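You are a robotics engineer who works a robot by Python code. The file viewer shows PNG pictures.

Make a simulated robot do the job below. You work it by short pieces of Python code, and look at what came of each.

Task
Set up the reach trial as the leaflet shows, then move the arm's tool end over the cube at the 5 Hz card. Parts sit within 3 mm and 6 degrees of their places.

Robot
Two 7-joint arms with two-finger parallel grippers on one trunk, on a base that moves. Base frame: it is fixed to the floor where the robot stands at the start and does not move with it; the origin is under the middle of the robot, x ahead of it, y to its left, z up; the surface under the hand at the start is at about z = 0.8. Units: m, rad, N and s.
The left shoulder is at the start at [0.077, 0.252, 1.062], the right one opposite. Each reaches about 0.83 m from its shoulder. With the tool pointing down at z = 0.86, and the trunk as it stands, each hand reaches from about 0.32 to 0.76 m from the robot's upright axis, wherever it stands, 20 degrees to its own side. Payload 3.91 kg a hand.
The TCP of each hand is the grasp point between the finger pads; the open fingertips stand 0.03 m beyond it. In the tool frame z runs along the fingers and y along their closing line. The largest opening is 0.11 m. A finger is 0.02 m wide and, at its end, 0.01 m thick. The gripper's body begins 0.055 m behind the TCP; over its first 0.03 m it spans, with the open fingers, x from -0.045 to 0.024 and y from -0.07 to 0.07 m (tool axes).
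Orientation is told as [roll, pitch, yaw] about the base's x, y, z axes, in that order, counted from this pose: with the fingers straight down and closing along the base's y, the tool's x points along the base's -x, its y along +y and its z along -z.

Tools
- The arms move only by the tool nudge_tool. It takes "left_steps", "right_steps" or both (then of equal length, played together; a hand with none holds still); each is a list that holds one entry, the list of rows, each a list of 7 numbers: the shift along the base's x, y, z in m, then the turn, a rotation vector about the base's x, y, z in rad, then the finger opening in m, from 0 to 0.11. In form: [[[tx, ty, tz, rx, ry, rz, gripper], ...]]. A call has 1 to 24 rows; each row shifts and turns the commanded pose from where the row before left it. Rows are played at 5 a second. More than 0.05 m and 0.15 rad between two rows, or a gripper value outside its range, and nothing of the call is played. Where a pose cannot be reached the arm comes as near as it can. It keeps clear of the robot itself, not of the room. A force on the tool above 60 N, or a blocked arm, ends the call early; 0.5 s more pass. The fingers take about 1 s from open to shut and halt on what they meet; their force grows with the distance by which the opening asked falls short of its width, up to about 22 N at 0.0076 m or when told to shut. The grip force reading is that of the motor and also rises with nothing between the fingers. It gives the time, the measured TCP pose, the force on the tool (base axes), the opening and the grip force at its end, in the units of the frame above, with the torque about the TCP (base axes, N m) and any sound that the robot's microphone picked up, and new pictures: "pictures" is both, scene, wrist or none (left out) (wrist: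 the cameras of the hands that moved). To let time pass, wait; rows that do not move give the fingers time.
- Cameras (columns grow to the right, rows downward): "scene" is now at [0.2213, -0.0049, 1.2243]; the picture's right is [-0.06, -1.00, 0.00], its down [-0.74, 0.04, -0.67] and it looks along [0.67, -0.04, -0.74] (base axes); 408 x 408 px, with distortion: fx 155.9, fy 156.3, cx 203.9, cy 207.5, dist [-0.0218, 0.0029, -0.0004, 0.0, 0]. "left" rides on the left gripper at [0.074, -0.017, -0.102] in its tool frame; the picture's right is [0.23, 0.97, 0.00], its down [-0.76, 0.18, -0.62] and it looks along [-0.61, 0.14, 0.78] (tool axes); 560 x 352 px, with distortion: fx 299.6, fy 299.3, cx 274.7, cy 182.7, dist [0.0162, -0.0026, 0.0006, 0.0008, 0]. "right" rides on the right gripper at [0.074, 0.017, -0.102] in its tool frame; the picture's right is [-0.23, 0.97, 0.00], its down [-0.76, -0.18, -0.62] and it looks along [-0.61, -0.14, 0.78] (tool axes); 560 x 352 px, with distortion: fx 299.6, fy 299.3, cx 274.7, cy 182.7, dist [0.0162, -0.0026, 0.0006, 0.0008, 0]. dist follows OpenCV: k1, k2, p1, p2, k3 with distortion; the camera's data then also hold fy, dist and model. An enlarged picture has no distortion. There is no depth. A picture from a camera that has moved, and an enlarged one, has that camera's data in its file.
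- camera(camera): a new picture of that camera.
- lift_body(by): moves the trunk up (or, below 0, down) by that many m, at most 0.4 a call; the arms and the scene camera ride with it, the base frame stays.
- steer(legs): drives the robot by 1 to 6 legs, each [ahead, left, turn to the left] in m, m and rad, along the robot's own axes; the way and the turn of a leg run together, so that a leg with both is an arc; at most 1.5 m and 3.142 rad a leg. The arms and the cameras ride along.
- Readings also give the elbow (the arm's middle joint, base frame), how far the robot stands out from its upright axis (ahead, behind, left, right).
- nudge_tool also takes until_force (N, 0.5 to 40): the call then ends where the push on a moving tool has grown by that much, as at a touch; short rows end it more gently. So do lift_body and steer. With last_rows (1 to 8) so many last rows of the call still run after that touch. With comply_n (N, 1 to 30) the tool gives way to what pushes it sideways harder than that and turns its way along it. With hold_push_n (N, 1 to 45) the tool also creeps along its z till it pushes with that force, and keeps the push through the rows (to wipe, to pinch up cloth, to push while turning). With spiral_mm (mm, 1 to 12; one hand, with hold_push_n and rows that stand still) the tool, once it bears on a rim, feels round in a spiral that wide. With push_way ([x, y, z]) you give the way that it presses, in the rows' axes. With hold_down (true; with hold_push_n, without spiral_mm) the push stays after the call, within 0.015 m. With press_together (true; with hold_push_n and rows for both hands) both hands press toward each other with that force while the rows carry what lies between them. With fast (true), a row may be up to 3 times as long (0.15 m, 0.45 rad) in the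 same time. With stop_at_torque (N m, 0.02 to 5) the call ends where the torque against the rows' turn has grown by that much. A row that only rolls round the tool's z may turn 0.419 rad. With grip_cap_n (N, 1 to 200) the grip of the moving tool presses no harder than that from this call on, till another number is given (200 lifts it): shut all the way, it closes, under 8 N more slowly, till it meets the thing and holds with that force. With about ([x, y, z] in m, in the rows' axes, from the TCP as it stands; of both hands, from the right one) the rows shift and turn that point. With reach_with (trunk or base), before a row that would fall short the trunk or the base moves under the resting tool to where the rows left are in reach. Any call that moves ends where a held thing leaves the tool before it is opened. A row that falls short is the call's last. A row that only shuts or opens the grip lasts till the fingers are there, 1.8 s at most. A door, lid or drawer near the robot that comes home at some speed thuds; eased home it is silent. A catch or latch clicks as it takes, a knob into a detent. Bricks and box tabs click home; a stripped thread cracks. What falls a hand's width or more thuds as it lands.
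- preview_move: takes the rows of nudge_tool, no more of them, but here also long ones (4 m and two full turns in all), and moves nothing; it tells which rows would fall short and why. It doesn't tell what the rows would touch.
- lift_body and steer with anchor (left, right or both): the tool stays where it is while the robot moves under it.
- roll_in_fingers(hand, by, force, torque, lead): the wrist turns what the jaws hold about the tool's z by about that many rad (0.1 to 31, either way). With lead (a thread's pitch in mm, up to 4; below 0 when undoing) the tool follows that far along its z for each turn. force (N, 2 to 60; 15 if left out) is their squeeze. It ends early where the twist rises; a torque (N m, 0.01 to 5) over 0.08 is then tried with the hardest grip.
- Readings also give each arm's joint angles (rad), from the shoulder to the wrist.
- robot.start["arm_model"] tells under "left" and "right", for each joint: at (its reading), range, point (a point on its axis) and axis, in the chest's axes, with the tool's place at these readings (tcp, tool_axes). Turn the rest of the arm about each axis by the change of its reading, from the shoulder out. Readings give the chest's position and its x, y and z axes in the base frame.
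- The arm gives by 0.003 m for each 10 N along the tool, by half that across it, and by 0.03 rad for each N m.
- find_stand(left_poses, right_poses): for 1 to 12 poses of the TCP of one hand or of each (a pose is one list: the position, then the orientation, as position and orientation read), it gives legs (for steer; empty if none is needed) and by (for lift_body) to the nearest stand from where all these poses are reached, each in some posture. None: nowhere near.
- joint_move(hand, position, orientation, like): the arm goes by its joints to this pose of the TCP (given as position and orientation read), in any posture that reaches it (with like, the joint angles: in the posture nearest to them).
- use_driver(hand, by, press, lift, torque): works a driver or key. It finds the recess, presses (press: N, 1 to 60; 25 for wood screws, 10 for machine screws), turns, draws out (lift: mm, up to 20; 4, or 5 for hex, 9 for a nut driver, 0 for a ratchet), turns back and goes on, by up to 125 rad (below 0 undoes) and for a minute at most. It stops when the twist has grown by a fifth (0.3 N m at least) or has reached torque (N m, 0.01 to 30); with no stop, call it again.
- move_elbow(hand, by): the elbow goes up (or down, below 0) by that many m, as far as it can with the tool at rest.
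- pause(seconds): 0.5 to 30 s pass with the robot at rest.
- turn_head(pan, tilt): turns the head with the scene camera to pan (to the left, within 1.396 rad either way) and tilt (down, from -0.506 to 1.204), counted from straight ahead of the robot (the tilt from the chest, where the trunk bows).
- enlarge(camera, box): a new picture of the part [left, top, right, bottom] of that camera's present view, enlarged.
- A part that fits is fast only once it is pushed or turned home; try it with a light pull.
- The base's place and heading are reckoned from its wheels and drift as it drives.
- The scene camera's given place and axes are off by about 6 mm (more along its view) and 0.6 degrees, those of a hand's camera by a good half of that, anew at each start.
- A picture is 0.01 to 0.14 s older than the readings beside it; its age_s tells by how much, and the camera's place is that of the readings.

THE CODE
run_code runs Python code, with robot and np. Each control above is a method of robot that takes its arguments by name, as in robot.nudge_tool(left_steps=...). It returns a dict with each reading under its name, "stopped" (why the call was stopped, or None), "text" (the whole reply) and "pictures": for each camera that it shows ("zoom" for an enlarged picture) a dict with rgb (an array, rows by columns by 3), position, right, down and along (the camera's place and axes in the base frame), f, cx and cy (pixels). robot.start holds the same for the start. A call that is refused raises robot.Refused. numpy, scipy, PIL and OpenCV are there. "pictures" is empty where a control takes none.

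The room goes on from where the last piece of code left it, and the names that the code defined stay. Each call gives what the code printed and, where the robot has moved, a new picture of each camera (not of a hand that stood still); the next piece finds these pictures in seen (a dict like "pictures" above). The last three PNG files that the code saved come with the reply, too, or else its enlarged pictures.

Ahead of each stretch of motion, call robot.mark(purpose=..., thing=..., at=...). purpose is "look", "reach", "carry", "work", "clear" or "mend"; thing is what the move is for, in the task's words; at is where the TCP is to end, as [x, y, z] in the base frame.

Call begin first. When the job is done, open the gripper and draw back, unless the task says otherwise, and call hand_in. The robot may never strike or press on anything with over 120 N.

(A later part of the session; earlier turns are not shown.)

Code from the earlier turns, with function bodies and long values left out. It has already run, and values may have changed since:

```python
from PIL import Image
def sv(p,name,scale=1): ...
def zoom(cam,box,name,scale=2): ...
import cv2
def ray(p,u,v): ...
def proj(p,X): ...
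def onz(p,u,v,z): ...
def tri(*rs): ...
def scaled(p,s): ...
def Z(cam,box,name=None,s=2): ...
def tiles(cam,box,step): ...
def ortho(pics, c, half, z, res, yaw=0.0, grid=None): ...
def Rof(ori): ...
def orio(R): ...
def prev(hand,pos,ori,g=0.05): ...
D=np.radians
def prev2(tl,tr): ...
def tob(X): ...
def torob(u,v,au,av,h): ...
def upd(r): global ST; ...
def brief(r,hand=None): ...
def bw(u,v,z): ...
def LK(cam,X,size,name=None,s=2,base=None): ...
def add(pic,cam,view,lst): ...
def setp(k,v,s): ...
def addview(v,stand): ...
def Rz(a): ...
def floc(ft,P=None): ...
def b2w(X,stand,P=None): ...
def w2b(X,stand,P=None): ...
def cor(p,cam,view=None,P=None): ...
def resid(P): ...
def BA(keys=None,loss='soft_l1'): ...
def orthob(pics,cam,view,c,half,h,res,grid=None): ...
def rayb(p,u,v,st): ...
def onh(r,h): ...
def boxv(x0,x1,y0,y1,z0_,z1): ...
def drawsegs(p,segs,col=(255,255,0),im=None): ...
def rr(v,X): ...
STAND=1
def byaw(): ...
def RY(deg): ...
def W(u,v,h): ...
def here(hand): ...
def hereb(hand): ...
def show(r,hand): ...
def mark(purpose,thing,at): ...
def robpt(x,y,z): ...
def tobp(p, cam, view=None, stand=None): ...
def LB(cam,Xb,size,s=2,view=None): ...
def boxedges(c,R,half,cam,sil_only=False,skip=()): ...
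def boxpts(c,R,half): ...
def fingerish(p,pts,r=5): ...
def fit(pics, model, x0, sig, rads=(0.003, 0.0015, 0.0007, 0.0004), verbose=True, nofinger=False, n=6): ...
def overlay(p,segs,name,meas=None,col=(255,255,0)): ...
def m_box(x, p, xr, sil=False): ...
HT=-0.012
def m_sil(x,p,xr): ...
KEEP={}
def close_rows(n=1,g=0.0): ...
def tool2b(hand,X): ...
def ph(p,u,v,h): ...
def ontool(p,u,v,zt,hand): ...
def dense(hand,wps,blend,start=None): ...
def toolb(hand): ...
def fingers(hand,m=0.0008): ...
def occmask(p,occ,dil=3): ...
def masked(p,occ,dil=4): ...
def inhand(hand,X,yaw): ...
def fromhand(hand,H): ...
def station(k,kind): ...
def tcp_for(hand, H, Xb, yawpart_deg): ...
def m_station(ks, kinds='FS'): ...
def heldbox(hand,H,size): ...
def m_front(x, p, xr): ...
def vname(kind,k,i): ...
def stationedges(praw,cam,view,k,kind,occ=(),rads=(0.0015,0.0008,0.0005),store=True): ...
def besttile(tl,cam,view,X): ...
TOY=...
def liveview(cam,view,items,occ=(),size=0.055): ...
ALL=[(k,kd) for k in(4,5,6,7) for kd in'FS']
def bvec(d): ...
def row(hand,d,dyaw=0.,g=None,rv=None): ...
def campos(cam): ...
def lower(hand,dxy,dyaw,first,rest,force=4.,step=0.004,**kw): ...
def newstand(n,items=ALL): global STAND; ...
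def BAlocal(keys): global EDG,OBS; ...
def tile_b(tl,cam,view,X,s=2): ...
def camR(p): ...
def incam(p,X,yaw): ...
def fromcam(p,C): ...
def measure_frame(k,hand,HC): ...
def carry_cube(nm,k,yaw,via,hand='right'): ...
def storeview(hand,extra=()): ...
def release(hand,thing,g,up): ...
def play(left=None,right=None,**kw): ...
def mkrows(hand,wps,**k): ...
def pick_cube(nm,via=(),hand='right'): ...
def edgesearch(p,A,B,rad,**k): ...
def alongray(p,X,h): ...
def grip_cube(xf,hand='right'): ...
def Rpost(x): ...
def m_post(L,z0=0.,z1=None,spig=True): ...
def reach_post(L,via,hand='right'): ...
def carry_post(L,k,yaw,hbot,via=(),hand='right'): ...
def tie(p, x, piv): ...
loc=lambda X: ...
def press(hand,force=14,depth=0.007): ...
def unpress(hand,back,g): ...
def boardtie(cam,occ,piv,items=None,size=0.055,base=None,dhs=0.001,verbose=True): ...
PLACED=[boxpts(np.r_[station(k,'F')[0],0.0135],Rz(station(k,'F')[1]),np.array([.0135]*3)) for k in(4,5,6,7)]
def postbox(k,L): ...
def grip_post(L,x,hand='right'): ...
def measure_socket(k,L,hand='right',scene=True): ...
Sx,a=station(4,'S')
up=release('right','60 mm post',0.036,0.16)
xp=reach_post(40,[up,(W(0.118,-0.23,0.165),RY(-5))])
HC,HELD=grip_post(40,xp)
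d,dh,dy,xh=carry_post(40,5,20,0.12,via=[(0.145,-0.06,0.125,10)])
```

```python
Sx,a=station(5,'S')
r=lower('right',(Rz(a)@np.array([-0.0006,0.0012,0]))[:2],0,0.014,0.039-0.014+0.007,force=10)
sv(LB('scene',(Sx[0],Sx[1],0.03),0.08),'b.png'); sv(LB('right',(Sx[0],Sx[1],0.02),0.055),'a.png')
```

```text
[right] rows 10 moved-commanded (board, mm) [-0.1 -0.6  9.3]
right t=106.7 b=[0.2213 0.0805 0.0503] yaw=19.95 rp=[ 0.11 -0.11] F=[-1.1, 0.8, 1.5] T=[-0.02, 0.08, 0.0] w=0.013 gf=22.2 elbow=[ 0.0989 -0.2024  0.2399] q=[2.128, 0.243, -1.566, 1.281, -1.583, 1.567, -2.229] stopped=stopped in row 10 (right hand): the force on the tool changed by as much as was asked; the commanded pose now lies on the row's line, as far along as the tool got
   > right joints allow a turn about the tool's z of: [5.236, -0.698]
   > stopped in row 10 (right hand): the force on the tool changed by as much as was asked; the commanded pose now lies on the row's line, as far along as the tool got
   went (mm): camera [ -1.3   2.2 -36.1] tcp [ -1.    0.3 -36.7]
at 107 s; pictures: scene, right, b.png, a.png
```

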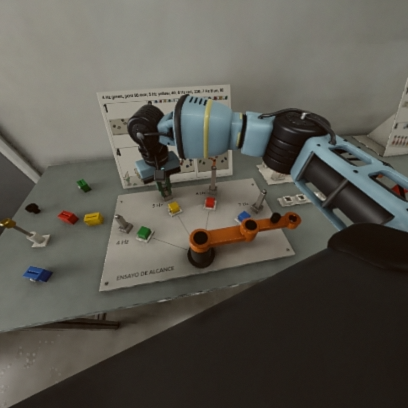

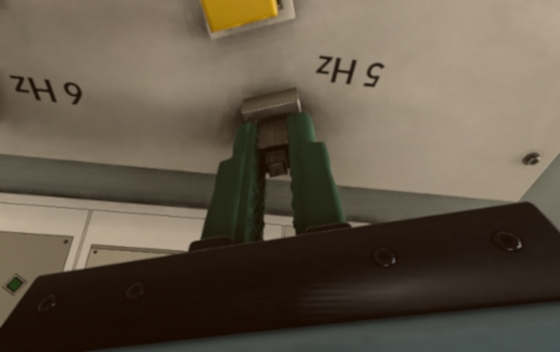

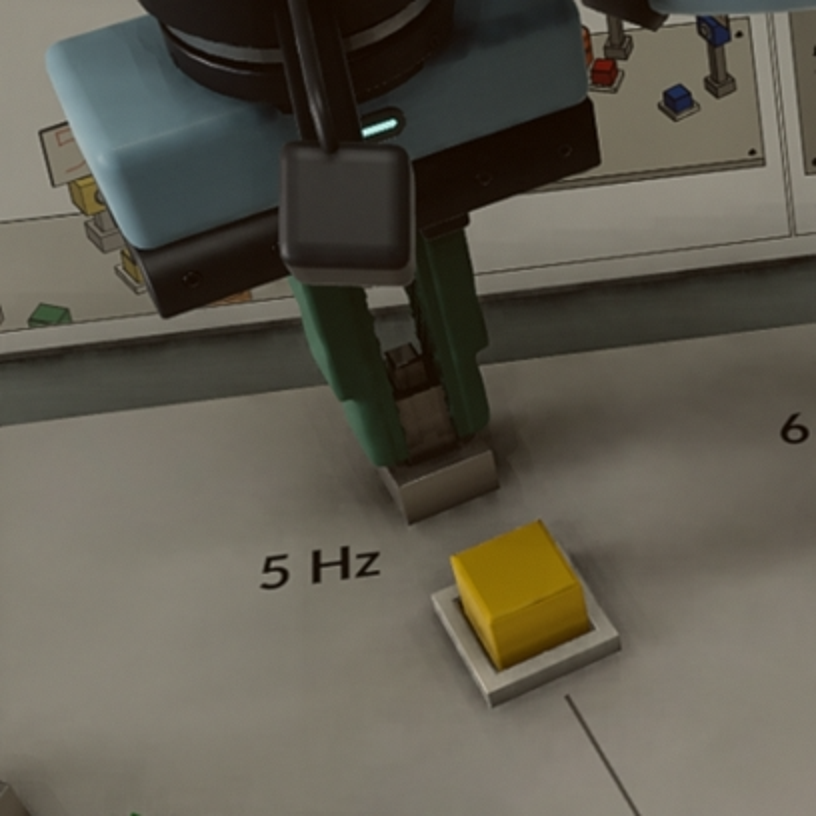

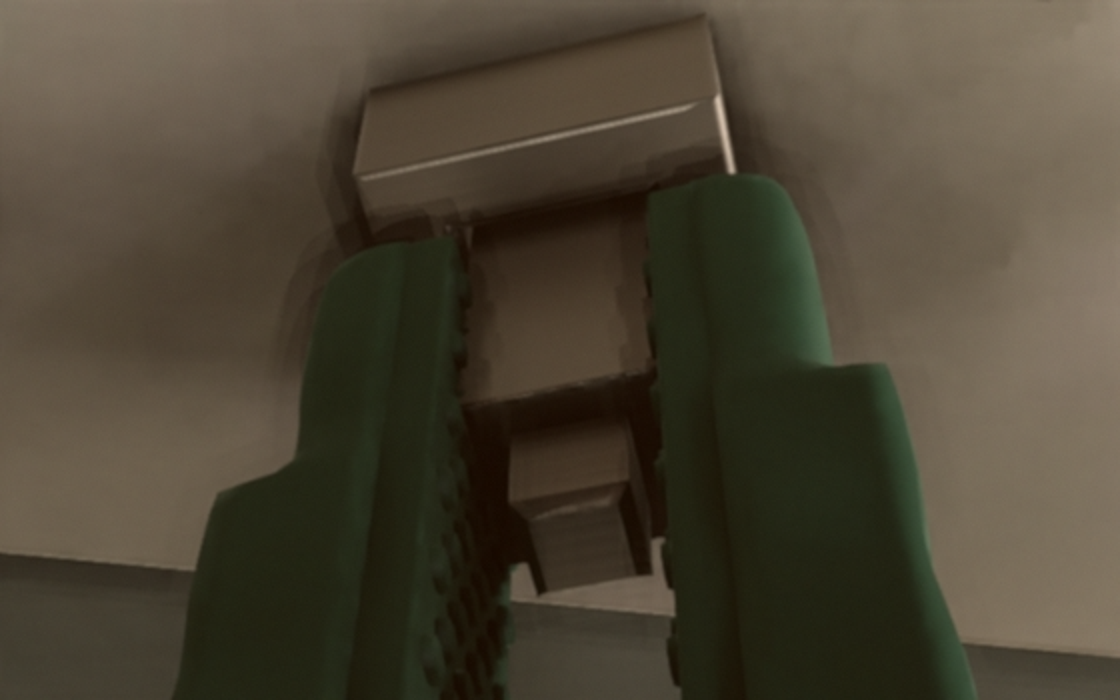

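```python
PLACED.append(postbox(5,40))
park=robpt(0.42,-0.45,1.04)
up=release('right','40 mm post',0.036,0.18)
mark('clear','40 mm post',park)
rows=mkrows('right',[up,(W(0.15,-0.1,0.215),RY(-30)),(park,RY(-90),0.03)],blend=[0.05,0.1],v=0.047)
r=play(right=rows); show(r,'right')
# pictures of the cards from here, for later
addview('R20',2); addview('S20',2)
TR20=tiles('right',[0,0,560,260],140); T20=tiles('scene',[240,130,340,200],68)
mark('reach','blue lamp head',W(0.02,0.40,0.03))
r=upd(robot.steer(legs=[[0,0,float(D(-26))]])); print(r['robot x, y, heading'],r['stopped'])
r=upd(robot.turn_head(pan=0.4,tilt=0.9))
CMD={h:here(h) for h in('left','right')}
newstand(3); liveview('scene','S21',ALL,PLACED); liveview('left','L21',ALL,fingers('left')+PLACED); BAlocal(['bd3','vS21','vL21']); print(hereb('left'))
sv(LB('scene',(0.13,0,0.03),0.5,2.5),'a.png')
```

```text
[right] rows 1 moved-commanded (board, mm) [-0.4 -0.2 -3.3]
   [right] rows 19 moved-commanded (board, mm) [ 1.5 -1.3  1.9]
right t=111.4 b=[ 0.1441 -0.3452  0.2246] yaw=-90.00 rp=[-0.23 -0.23] F=[-0.8, -0.8, 0.3] T=[0.0, 0.0, 0.01] w=0.03 gf=0.1 elbow=[-0.0757 -0.5184  0.2826] q=[2.52, 1.36, -1.485, 1.861, -1.349, 1.99, -0.799] stopped=None
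   > right joints allow a turn about the tool's z of: [3.665, -2.094]
[0.183, 0.2229, -0.517] None
coarse [0.001 0.006 0.012] 295.30610557808615 [184.304  257.8886]
S21 [3, 4, 4, 4, 2, 2, 0, 3]
L21 ['-', '-', '-', '-', '-', '-', '-', '-']
bd3 [ 532.25  118.25 -285.44] [1.09 1.18 1.66]
vS21 [ 0.    0.19  0.24  2.01 -0.13  0.1 ] [1.   0.82 0.68 0.99 1.27 1.36]
vL21 [0. 0. 0. 0. 0. 0.] [0.5 0.5 0.5 1.  1.  1. ]
(array([0.0985, 0.3328, 0.2219]), np.float64(70.09820164963372))
at 115 s; pictures: scene, right, left, a.png
```

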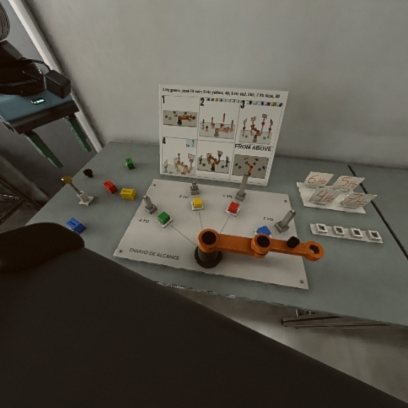

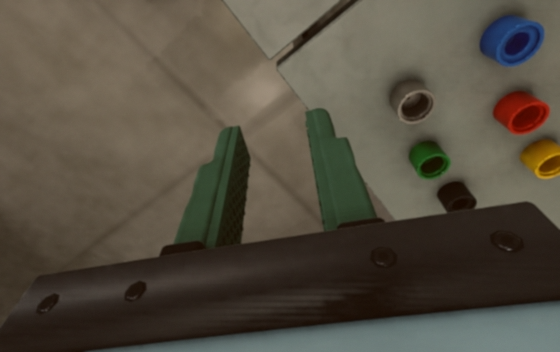

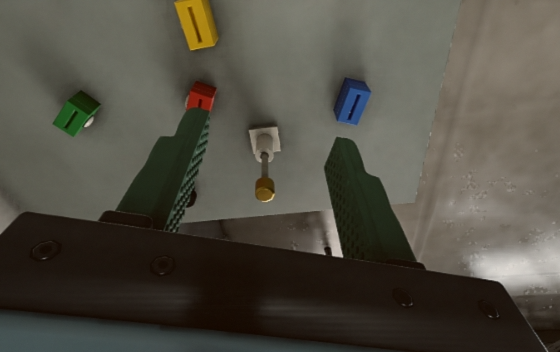

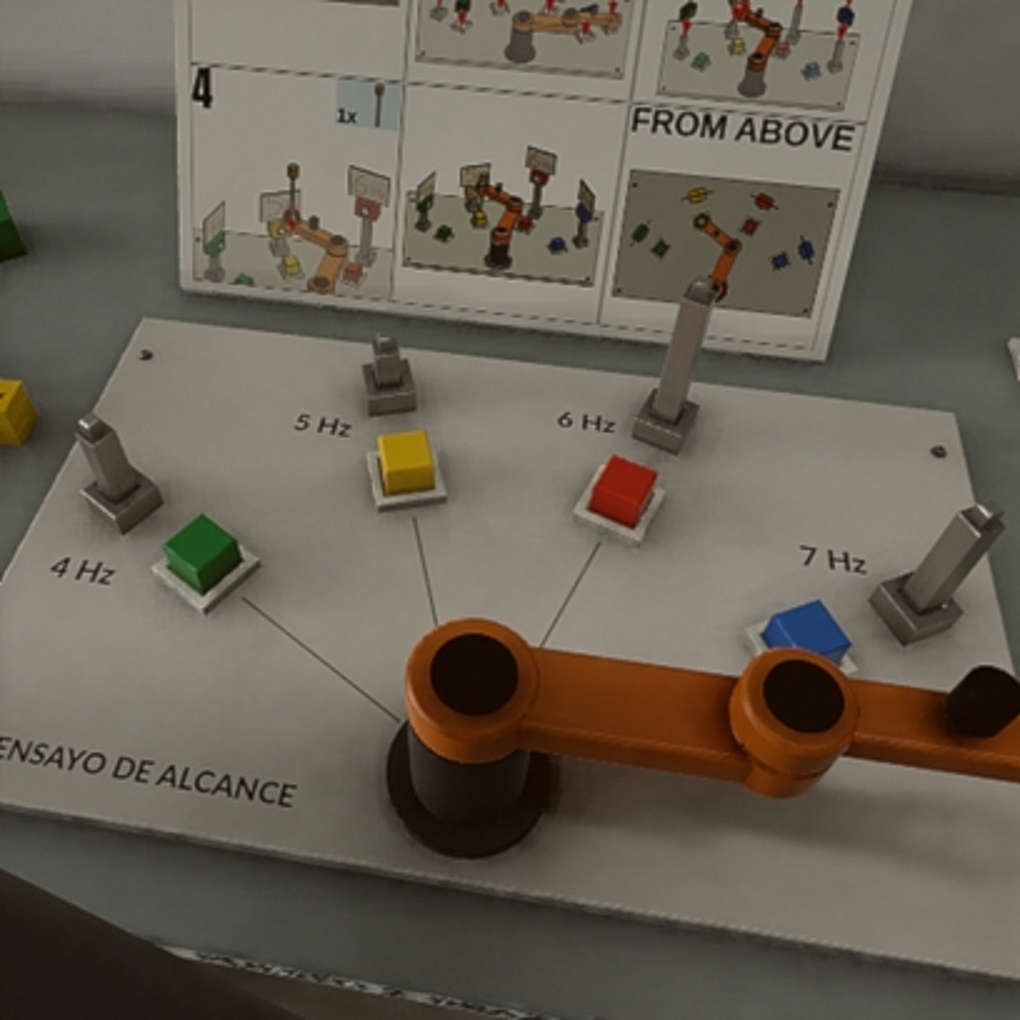

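```python
def rep(q,cam,stand,view=None): return tobp(dict(q['raw'],rgb=q['rgb']),cam,view,stand)
HEAD={}
G0={'red':(0.203,0.387,-29),'yellow':(0.168,0.306,2),'blue':(0.018,0.405,162),'green':(0.3275,0.377,127)}
ims=[]
for nm,g in G0.items():
    X=(g[0],g[1],0.008)
    pics=[masked(LB('left',X,0.075),fingers('left')),LB('scene',X,0.08,view='S21')]
    if nm=='red': pics.append(rep(KEEP['L2_red'],'left',1))
    if nm=='yellow': pics.append(rep(KEEP['R_yellowhead'],'right',2))
    x=fit(pics,m_box,[g[0],g[1],HT,D(g[2]),.024,.04,.036],[.01,.01,.001,.2,.001,.002,.002],rads=(0.005,0.003,0.0015,0.001))
    HEAD[nm]=x; print(nm,np.degrees(x[3]))
    ims.append([overlay(p,m_box(x,p,x),None,m).resize((int(p['rgb'].shape[1]*450/p['rgb'].shape[0]),450)) for p,m in zip(pics[:2],fit.meas)])
def sheet(rows_,name):
    Wd=max(sum(i.width for i in r_) for r_ in rows_); H=sum(r_[0].height for r_ in rows_); o=Image.new('RGB',(Wd,H)); y=0
    for r_ in rows_:
        x=0
        for i in r_: o.paste(i,(x,y)); x+=i.width
        y+=r_[0].height
    o.save(name)
sheet(ims[:2],'a.png'); sheet(ims[2:],'b.png')
```

```text
fit [ 0.2034  0.3868 -0.0137 -0.5796  0.0236  0.0425  0.0373] n 78 med|r| mm 0.308 inl 39
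red -33.20831977828748
fit [ 0.1665  0.3059 -0.0088  0.0541  0.0242  0.0392  0.029 ] n 115 med|r| mm 0.115 inl 74
yellow 3.0998223874675803
fit [ 0.0189  0.4044 -0.0098  2.7911  0.0236  0.039   0.0302] n 107 med|r| mm 0.119 inl 89
blue 159.91714369274524
fit [ 0.3295  0.3806 -0.0081  2.2168  0.0238  0.0393  0.0298] n 106 med|r| mm 0.058 inl 76
green 127.01354890813641
at 115 s; pictures: a.png, b.png
```

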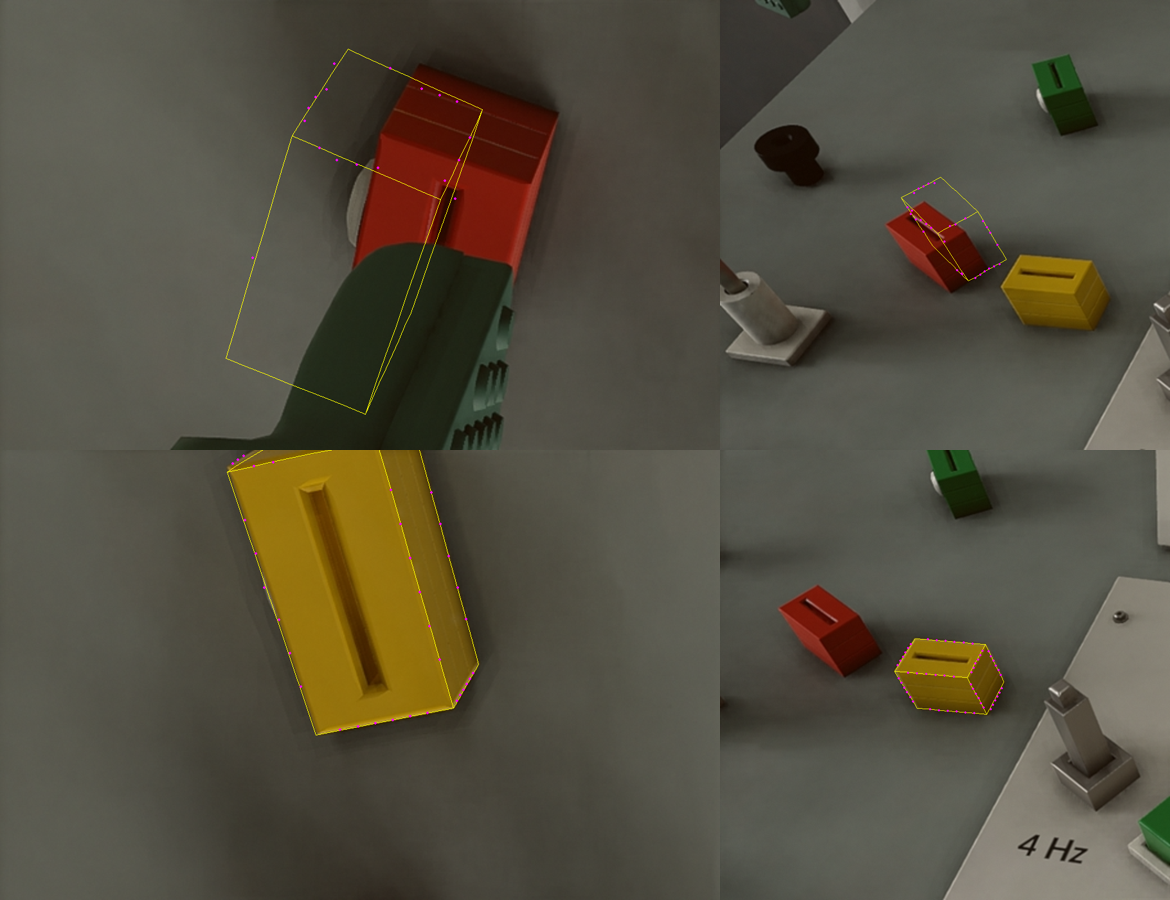

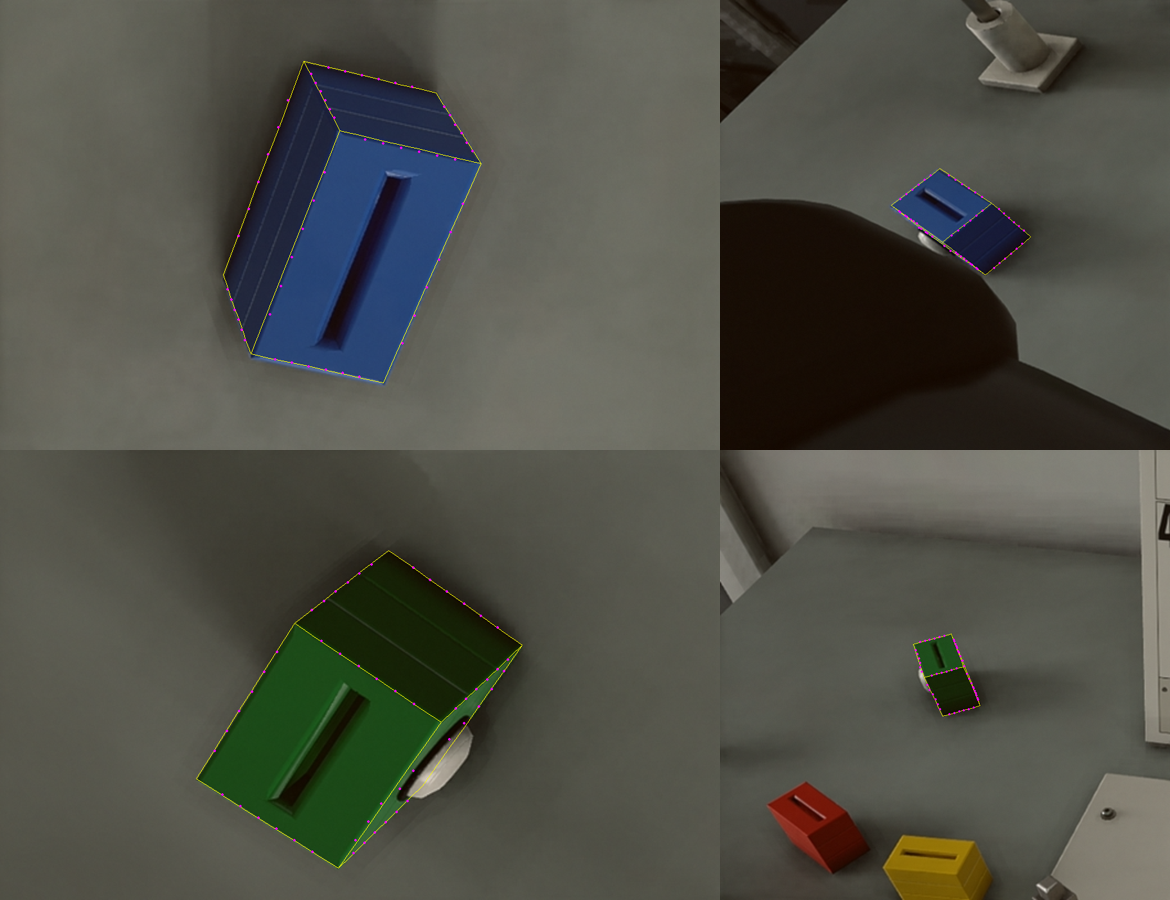

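```python
HS=[0.024,0.040,0.030]
for nm,g in (('red',(0.191,0.3896,-28)),):
    X=(g[0],g[1],0.008); pics=[masked(LB('left',X,0.075),fingers('left')),LB('scene',X,0.08,view='S21'),rep(KEEP['L2_red'],'left',1)]
    x=fit(pics,m_box,[g[0],g[1],HT,D(g[2])]+HS,[.01,.01,.001,.2,1e-5,1e-5,1e-5],rads=(0.004,0.003,0.0015,0.001)); HEAD[nm]=x; print(np.degrees(x[3]))
    overlay(pics[2],m_box(x,pics[2],x),'b.png',fit.meas[2])
def reach_head(nm,yaw,via=(),hand='left',top=0.115):
    x=HEAD[nm]; yw=np.degrees(x[3]); yw=yw+180*np.round((yaw-yw)/180); gh=0.026
    mark('reach',nm+' lamp head',W(x[0],x[1],gh))
    via=list(via)
    rows=mkrows(hand,via+[(W(x[0],x[1],top),RY(yw),0.06),(W(x[0],x[1],gh),None)],blend=([0.04]+[0.08]*(len(via)-1) if via else [])+[0.035],v=0.046,w=0.146)
    r=play(**{hand:rows}); show(r,hand); assert not r['stopped']
    p=LB(hand,(x[0],x[1],0.005),0.07)
    xf=fit([masked(p,fingers(hand))],m_box,[x[0],x[1],HT,x[3]]+HS,[.01,.01,.002,.2,1e-5,1e-5,1e-5],rads=(0.004,0.002,0.001,0.0005))
    H=inhand(hand,xf[:3],xf[3]); print('in tool',H[0],np.degrees(H[1])); overlay(p,m_box(xf,p,xf),'a.png',fit.meas[0])
    return xf
xf=reach_head('blue',-20)
```

```text
fit [ 0.1888  0.3889 -0.0104 -0.4964  0.024   0.04    0.03  ] n 122 med|r| mm 0.154 inl 80
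-28.4412759825561
   [left] rows 15 moved-commanded (board, mm) [-1.3  0.6 -1.3]
left t=118.2 b=[0.0176 0.405  0.0247] yaw=-20.09 rp=[ 0.   -0.17] F=[-0.5, -0.4, 0.4] T=[0.01, -0.01, -0.02] w=0.0602 gf=0.0 elbow=[-0.2471  0.5633  0.2334] q=[2.183, 1.927, -1.703, 2.332, 1.494, -1.511, 0.286] stopped=None
   > left joints allow a turn about the tool's z of: [3.142, -2.618]
fit [ 0.0165  0.4053 -0.0101  2.8049  0.024   0.04    0.03  ] n 42 med|r| mm 0.041 inl 42
in tool [ 0.0012 -0.0001  0.0348] 180.79323015368814
at 118 s; pictures: scene, left, b.png, a.png
```

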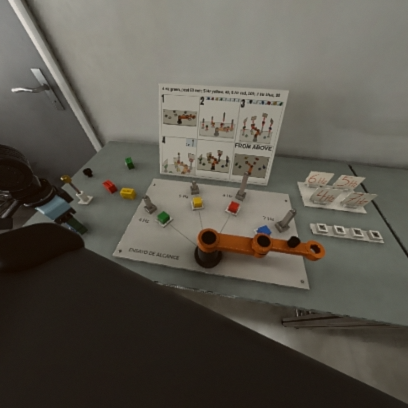

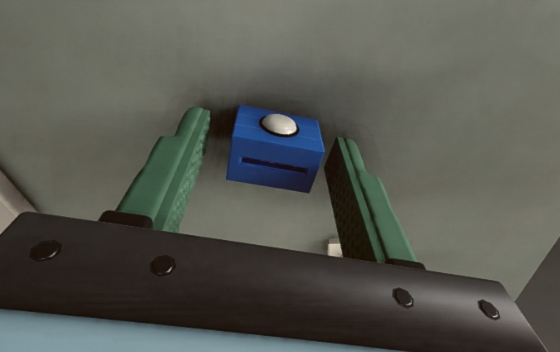

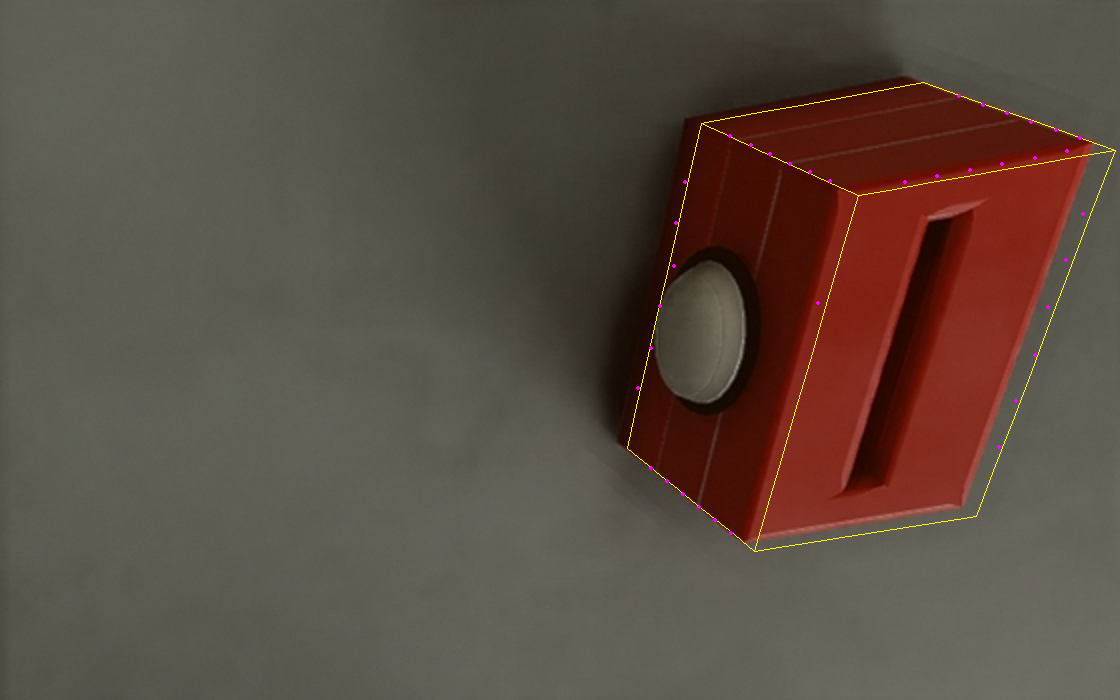

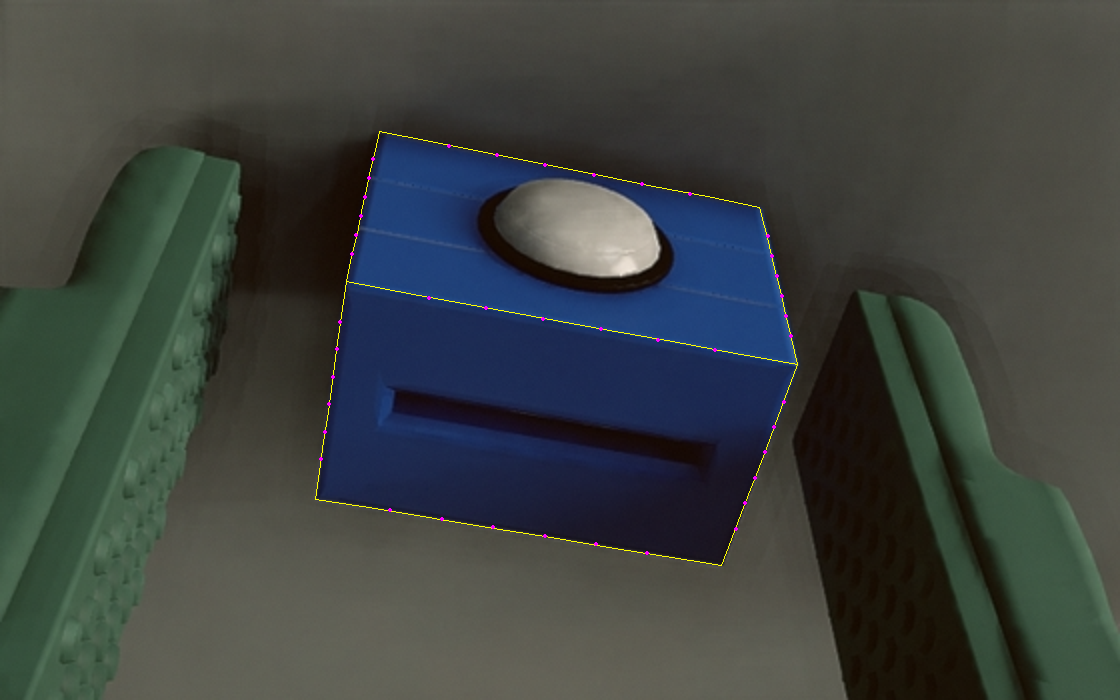

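```python
_occ0=occmask
def occmask(p,occ,dil=3):
    keep=[]
    for V in occ:
        V=np.asarray(V); d=V-p['position']; z=d@p['along']
        if z.min()<0.005: continue
        if 'dist' in p and (np.linalg.norm(d,axis=1)/z).max()>2.3 and z.min()>0 and (np.linalg.norm(d,axis=1)/z).min()>1.5: continue
        keep.append(V)
    q=dict(p); q.pop('dist',None)
    return _occ0(q,keep,dil)
def grip_head(xf,hand='left'):
    H=inhand(hand,xf[:3],xf[3]); off=xf[:2]-hereb(hand)[0][:2]
    assert abs(H[0][0])<0.008 and abs(H[0][1])<0.008 and abs((np.degrees(H[1])+90)%180-90)<4,H
    if abs(H[0][1])>0.0035 or abs(H[0][0])>0.004:
        play(**{hand:[row(hand,(off[0],off[1],0))]}); H=(H[0]*[0,0,1],H[1])
    r=play(**{hand:close_rows()},grip_cap_n=200); show(r,hand); assert 0.037<r[hand+'_grip_width']<0.041
    p=LB(hand,(xf[0],xf[1],0.005),0.065); y=D(hereb(hand)[1])+np.pi*np.round(H[1]/np.pi); X,_=fromhand(hand,(H[0]*[1,0,1],0.))
    xg=fit([masked(p,fingers(hand,-0.0012),1)],m_box,[X[0],X[1],xf[2],y]+HS,[.003,.003,.001,.01,1e-5,1e-5,1e-5],rads=(0.002,0.0012,0.0007,0.0004),n=8)
    overlay(p,m_box(xg,p,xg),'c.png',fit.meas[0])
    return incam(p,xg[:3],xg[3]),(inhand(hand,xg[:3],0)[0]*[1,0,1],np.pi*np.round(H[1]/np.pi))
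def m_sockpost(k,L):
    # x: post foot u,v,h,yaw,tilts
    return m_post(L*1e-3,0.018)
def measure_head(k,L,hand='left'):
    Sx,a=station(k,'S'); Lm=L*1e-3; loc=lambda X:np.round(((X-np.r_[Sx,0])@Rz(a))*1e3,2)
    pk=LB(hand,(Sx[0],Sx[1],Lm+0.02),0.06); X,y,R=fromcam(pk,HC); fg=fingers(hand,0.0003)
    hV=boxpts(X+[0,0,.015],Rz(y),np.array([.0128,.0205,.0155])); occ=fg+[hV]+PLACED+TOY
    xb=boardtie(hand,occ,Sx); q=tie(pk,xb,Sx); X,y,R=fromcam(q,HC)
    qh=tie(LB(hand,X+[0,0,.015],0.065),xb,Sx); q0=tie(LB(hand,(Sx[0],Sx[1],Lm*0.45),0.07),xb,Sx)
    xg=fit([masked(qh,fingers(hand,-0.0012),1)],m_box,[*X,y]+HS,[.001,.001,.0004,.004,1e-5,1e-5,1e-5],rads=(0.0008,0.0004),n=8)
    hV=boxpts(xg[:3]+[0,0,.015],Rz(xg[3]),np.array([.0123,.0203,.0153])); oc=fg+[hV]
    md=m_sockpost(k,L); x0=[Sx[0],Sx[1],0.0003,a,0,0]; sg=[.0003,.0003,.0003,.02,.006,.006]
    xp=fit([masked(q,oc),masked(q0,oc)],md,x0,sg,rads=(0.0015,0.0008,0.0004),n=8)
    top=xp[:3]+Rpost(xp)@[0,0,Lm]; print('post top',loc(top),'yaw',round(np.degrees(xp[3]-a),2),' head',loc(xg[:3]),'yaw',round((np.degrees(xg[3]-a))%360-180,2))
    im=overlay(q,md(xp,q,xp),None,fit.meas[0]); drawsegs(q,m_box(xg,q,xg),(0,255,255),im).save('a.png')
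    try:
        xs=boardtie('scene',occ+[tool2b(hand,boxv(-.05,.1,-.06,.06,-.3,-.055))],Sx,dhs=1e-5,verbose=False)
        qs=tie(LB('scene',(Sx[0],Sx[1],Lm+0.01),0.07,2.5),xs,Sx)
        xp2=fit([masked(qs,oc)],md,xp,[.0005,.0005,1e-5,1e-5,.004,.004],rads=(0.0012,0.0007),n=8); m1=fit.meas[0]
        t2=xp2[:3]+Rpost(xp2)@[0,0,Lm]; x2=xg.copy(); x2[:3]+=t2-top
        xg2=fit([masked(qs,fg)],m_box,x2,[.002,.002,1e-5,1e-5,1e-5,1e-5,1e-5],rads=(0.0012,0.0007),n=8)
        print('scene: post top',loc(t2),'head',loc(xg2[:3]))
        im=overlay(qs,md(xp2,qs,xp2),None,m1+fit.meas[0]); drawsegs(qs,m_box(x2,qs,x2),(0,255,255),im).save('b.png')
    except Exception as e: print('scene',repr(e))
    d=(top-xg[:3])[:2]; dy=(np.degrees(xp[3]-xg[3])+45)%90-45
    print('delta',d*1e3,'local',((np.r_[d,0])@Rz(a))[:2]*1e3,'down',(xg[2]-top[2])*1e3,'dyaw',dy)
    return d,top[2]-xg[2],dy
def carry_head(nm,k,L,yaw,hbot,via=(),hand='left'):
    Sx,a=station(k,'S'); hb=L*1e-3+0.035
    pt,Rt=tcp_for(hand,HELD,(Sx[0],Sx[1],hb),np.degrees(a)+180); p0=w2b(CMD[hand][0],STAND); off=HELD[0][2]
    assert np.allclose(Rt,RY(yaw),atol=0.02)
    mark('carry',nm+' lamp head',pt-[0,0,0.035]); y0=hereb(hand)[1]
    wps=[(W(p0[0],p0[1],0.07+off),None)]+[(W(u,v,h+off),RY(y)) for u,v,h,y in via]+[(pt+[0,0,max(hbot-hb,0.035)],Rt),(pt,Rt)]
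    rows=mkrows(hand,wps,blend=[0.035]+[0.07]*len(via)+[0.018],v=0.047,w=0.147)
    r=play(**{hand:rows}); show(r,hand); assert not r['stopped']
    return measure_head(k,L,hand)
HC,HELD=grip_head(xf); print(HELD)
d,dh,dy=carry_head('blue',7,80,-60,0.15,via=[(0.04,0.30,0.145,-28)])
```

```text
[left] rows 1 moved-commanded (board, mm) [0.2 0.1 0.4]
left t=119.0 b=[0.0178 0.4051 0.0251] yaw=-20.09 rp=[ 0.   -0.17] F=[-0.5, 0.4, -0.3] T=[0.0, 0.0, -0.01] w=0.0395 gf=22.0 elbow=[-0.2471  0.5646  0.238 ] q=[2.182, 1.927, -1.702, 2.332, 1.496, -1.511, 0.288] stopped=None
   > left joints allow a turn about the tool's z of: [3.142, -2.618]
fit [ 0.0159  0.4039 -0.0098  2.7921  0.024   0.04    0.03  ] n 31 med|r| mm 0.051 inl 30
(array([ 0.0015, -0.    ,  0.0349]), np.float64(3.141592653589793))
   [left] rows 18 moved-commanded (board, mm) [ 1.8 -1.9 -0.1]
left t=123.2 b=[ 0.1194 -0.2064  0.1493] yaw=-60.08 rp=[0. 0.] F=[0.1, -0.7, -0.1] T=[0.01, -0.02, -0.04] w=0.0395 gf=21.9 elbow=[0.068  0.0956 0.2993] q=[2.288, -0.096, -1.496, 1.155, 1.688, -1.686, 0.449] stopped=None
   > left joints allow a turn about the tool's z of: [3.316, -2.618]
fit [ 0.0001 -0.0012  0.0021  0.0254] n 76 med|r| mm 0.095 inl 70
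   tied by [(6, 'S'), (7, 'S')]
fit [ 0.1174 -0.2039  0.1106  2.0704  0.024   0.04    0.03  ] n 35 med|r| mm 0.070 inl 35
fit [ 0.1179 -0.2031  0.0003 -1.0329 -0.0143 -0.0006] n 104 med|r| mm 0.135 inl 82
post top [-0.88 -0.51 80.31] yaw 0.82  head [  0.07  -0.22 110.57] yaw -1.37
fit [ 0.1178 -0.2043  0.0003 -1.0329 -0.0155  0.0106] n 107 med|r| mm 0.132 inl 87
fit [ 0.1173 -0.2049  0.1106  2.0704  0.024   0.04    0.03  ] n 13 med|r| mm 0.141 inl 11
scene: post top [-0.73 -0.8  80.31] head [  0.89  -0.89 110.57]
delta [-0.7304  0.6718] local [-0.947  -0.2967] down 30.259563273688602 dyaw 2.193989174524205
at 123 s; pictures: scene, left, c.png, a.png, b.png
```

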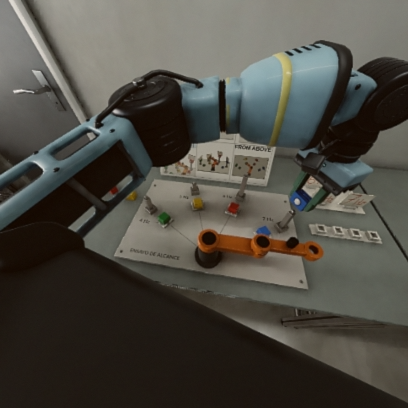

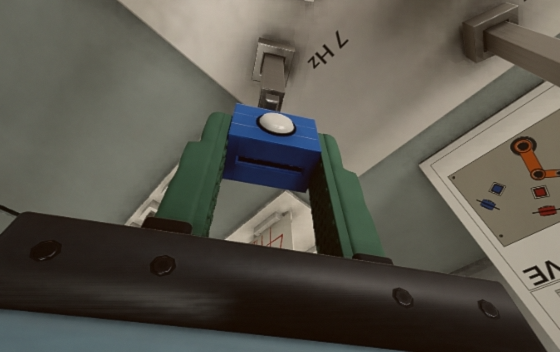

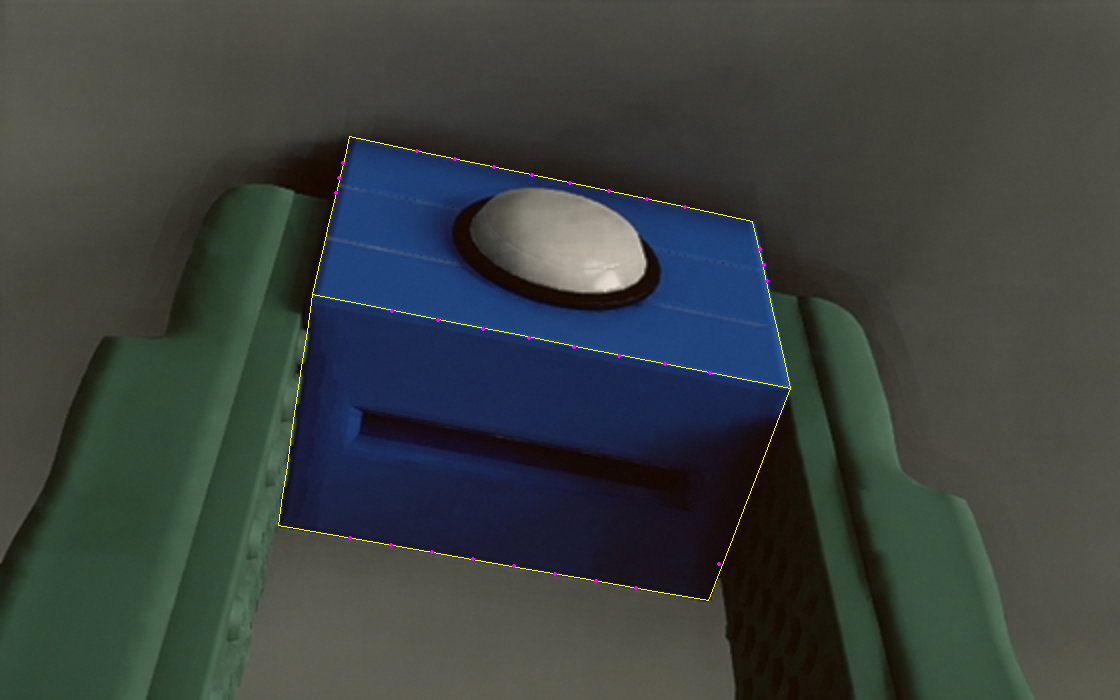

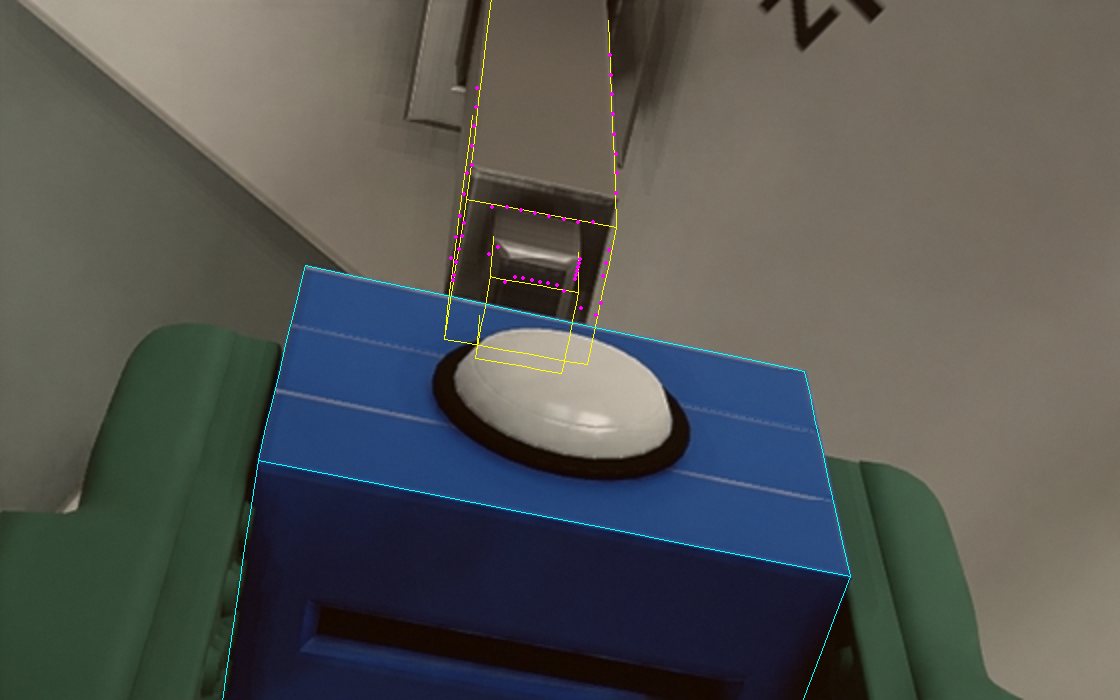

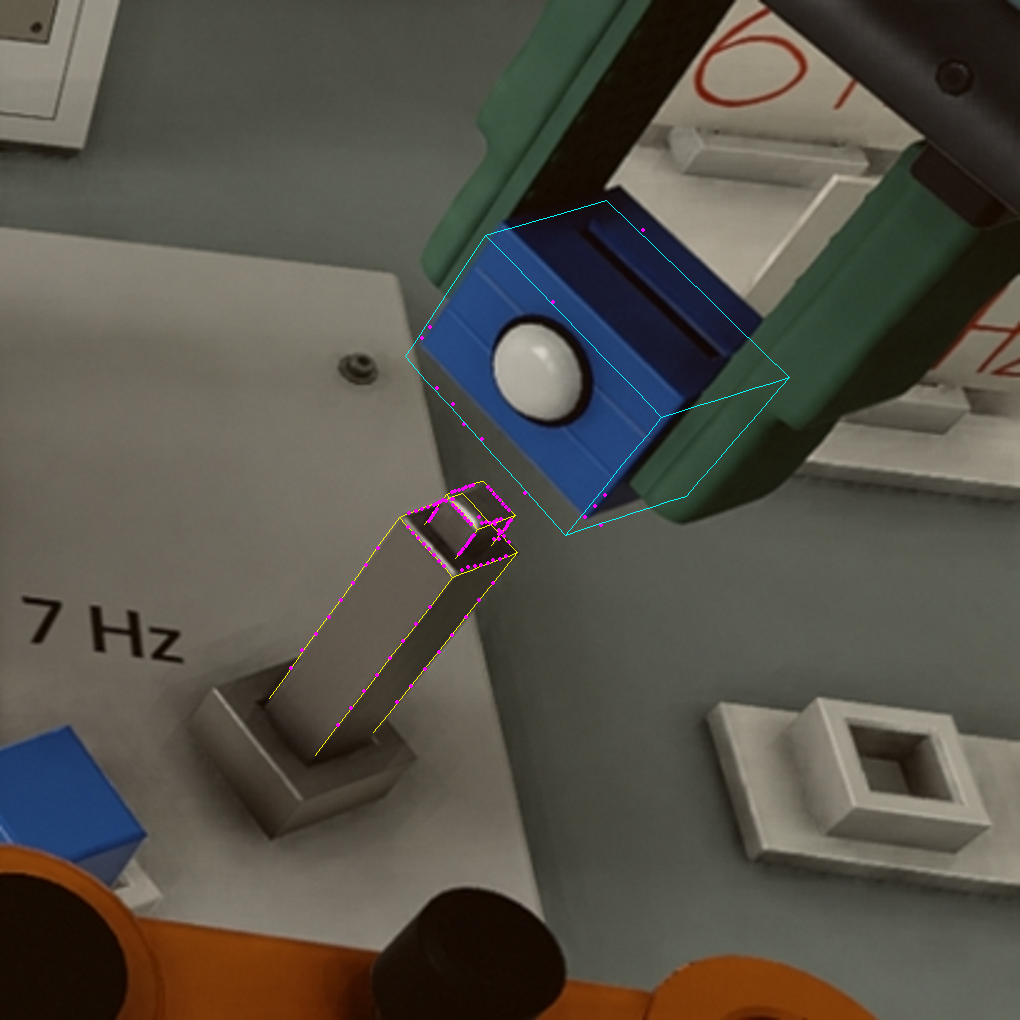

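```python
def coarse(pics,model,x0,rng=(0.004,0.004,0.003),step=0.0004,blur=0.00025,verbose=True,prior=0.004):
    x0=np.array(x0,float); ax=[np.arange(-r_,r_+1e-9,step) if r_>0 else np.array([0.]) for r_ in rng]
    G=np.stack(np.meshgrid(*ax,indexing='ij'),-1).reshape(-1,3); S=np.zeros(len(G)); N=0
    for p in pics:
        segs=model(x0,p,x0)
        if not segs: continue
        sc=p['f']/((segs[0][0]-p['position'])@p['along'])
        im=np.asarray(p['rgb']).astype(np.float32); im=cv2.GaussianBlur(im/max(40,im.mean()),(0,0),max(1.2,blur*sc))
        gx=cv2.Sobel(im,-1,1,0)*sc*1e-3/8; gy=cv2.Sobel(im,-1,0,1)*sc*1e-3/8; H,Wd=im.shape[:2]
        for A,B in segs:
            L=np.linalg.norm(A-B); a_,b_=proj(p,np.array([A,B])); Lp=np.linalg.norm(b_-a_)
            if Lp<6: continue
            t=(b_-a_)/Lp; n=max(2,min(10,int(Lp/sc/0.002))); pts=np.linspace(A,B,n+2)[1:-1]; uv0=proj(p,pts)
            ok=(uv0[:,0]>0)&(uv0[:,0]<Wd-1)&(uv0[:,1]>0)&(uv0[:,1]<H-1)
            if 'mask' in p: ok&=~p['mask'][np.clip(uv0[:,1],0,H-1).astype(int),np.clip(uv0[:,0],0,Wd-1).astype(int)]
            for X in pts[ok]:
                uv=np.round(proj(p,X+G)).astype(int); i=np.clip(uv[:,1],0,H-1); j=np.clip(uv[:,0],0,Wd-1)
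                S+=np.sqrt(np.minimum(np.linalg.norm(-gx[i,j]*t[1]+gy[i,j]*t[0],axis=1),0.6)); N+=1
    S=S/max(N,1)*np.exp(-0.03*(G**2).sum(1)/prior**2); k=int(S.argmax()); x=x0.copy(); x[:3]+=G[k]
    if verbose: print('   coarse',np.round(G[k]*1e3,1),'score %.3f median %.3f n %d'%(S[k],np.median(S),N))
    return x
def shift(p,t):
    q=dict(p); q['position']=p['position']+np.asarray(t); return q
def measure_head(k,L,hand='left'):
    Sx,a=station(k,'S'); Lm=L*1e-3; loc=lambda X:np.round(((X-np.r_[Sx,0])@Rz(a))*1e3,2)
    pk=LB(hand,(Sx[0],Sx[1],Lm+0.012),0.06); X,y,R=fromcam(pk,HC); fg=fingers(hand,0.0003)
    qh=LB(hand,X+[0,0,.015],0.065); q0=LB(hand,(Sx[0],Sx[1],0.018),0.06)
    xg=fit([masked(qh,fingers(hand,-0.0012),1)],m_box,[*X,y]+HS,[.001,.001,.0004,.004,1e-5,1e-5,1e-5],rads=(0.0008,0.0004),n=8)
    hV=boxpts(xg[:3]+[0,0,.015],Rz(xg[3]),np.array([.0125,.0205,.0155])); oc=fg+[hV]
    md=m_sockpost(k,L); ms=m_station([k],'S'); body=tool2b(hand,boxv(-.05,.1,-.06,.06,-.3,-.055))
    # scene camera: post and head in the board's frame
    xs=boardtie('scene',oc+PLACED+TOY+[body],Sx,dhs=1e-5,verbose=False)
    qs=tie(LB('scene',(Sx[0],Sx[1],Lm*0.7+0.02),0.09,2.5),xs,Sx)
    xp=fit([masked(qs,oc+[body])],md,[Sx[0],Sx[1],0.0003,a,0,0],[.0002,.0002,1e-5,.01,.006,.006],rads=(0.0012,0.0007),n=8); m1=fit.meas[0]
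    # hand camera: offset against that post and its socket
    def mo(t,p,tr):
        s=[(A+t[:3],B+t[:3]) for A,B in md(xp,p,xp)]
        return s+(ms(np.r_[t[:3],0],p,np.r_[tr[:3],0]) if p.get('low') else [])
    pv=postbox(k,L); pics=[masked(pk,oc),dict(masked(q0,oc),low=True)]
    t=coarse(pics,mo,[0,0,0]); t=fit(pics,mo,t,[.002,.002,.0015],rads=(0.0006,0.0004),n=8)
    x2=xg.copy(); x2[:3]-=t
    # head seen by the scene camera: slide along the hand camera's sight line
    o=pk['position']-t; topc=xp[:3]+Rpost(xp)@[0,0,Lm]; dr=(topc-o)/abs((topc-o)[2])
    mh=lambda s,p,sr:m_box(np.r_[x2[:3]+s[0]*dr+np.r_[s[1:],0],x2[3:]],p,x2)
    qm=masked(qs,fingers(hand,0.002)+[body]); xc=coarse([qm],m_box,x2,rng=(0.003,0.003,0))
    s=fit([qm],mh,[0,*(xc-x2)[:2]],[1e-5,.002,.002],rads=(0.001,0.0006),n=8,verbose=False); print('   scene alone sees head off by',np.round(s[1:]@Rz(a)[:2,:2]*1e3,2))
    xa=np.r_[x2[:2]+s[1:],x2[2:]]; m2=fit.meas[0]; os_=qs['position']; Xh,e=tri((x2[:3],dr/np.linalg.norm(dr)),(os_,(xa[:3]-os_)/np.linalg.norm(xa[:3]-os_)))
    print('post top',loc(topc),'yaw',round(np.degrees(xp[3]-a),2),'| head: hand cam',loc(x2[:3]),'crossed with scene',loc(Xh),'gap',round(e[0]*2e3,2),'yaw',round((np.degrees(xg[3]-a))%360-180,2))
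    q=shift(pk,-t); im=overlay(q,md(xp,q,xp),None); drawsegs(q,m_box(x2,q,x2),(0,255,255),im).save('a.png')
    im=overlay(qs,md(xp,qs,xp),None,m1+m2); drawsegs(qs,m_box(x2,qs,x2),(0,255,255),im).save('b.png')
    q=shift(q0,-t); overlay(q,md(xp,q,xp)+ms(np.zeros(4),q,np.zeros(4)),'c.png')
    hz=0.5*(Xh[2]+x2[2]); Xf=x2[:3]+dr*(x2[2]-hz)
    d=(topc-Xf)[:2]; dy=(np.degrees(xp[3]-xg[3])+45)%90-45
    print('delta',d*1e3,'local',((np.r_[d,0])@Rz(a))[:2]*1e3,'down',(hz-topc[2])*1e3,'dyaw',dy)
    return d,topc[2]-hz,dy
d,dh,dy=measure_head(7,80)
```

```text
fit [ 0.1176 -0.2051  0.1126  2.0956  0.024   0.04    0.03  ] n 32 med|r| mm 0.060 inl 32
fit [ 0.1172 -0.2037  0.0003 -1.0423 -0.002  -0.0024] n 105 med|r| mm 0.127 inl 82
   coarse [-1.2  0.4 -1.8] score 0.644 median 0.314 n 183
fit [-0.0019  0.0012  0.001 ] n 210 med|r| mm 0.061 inl 195
   coarse [ 1.  -0.6  0. ] score 0.773 median 0.334 n 13
   scene alone sees head off by [1.03 0.55]
post top [-0.15 -0.61 80.3 ] yaw 0.28 | head: hand cam [  3.18   0.36 111.65] crossed with scene [  2.55   0.18 113.22] gap 0.12 yaw 0.07
delta [-2.2801  2.1435] local [-2.9964 -0.9029] down 32.133907558374226 dyaw 0.21532212080526847
at 123 s; pictures: a.png, b.png, c.png
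```

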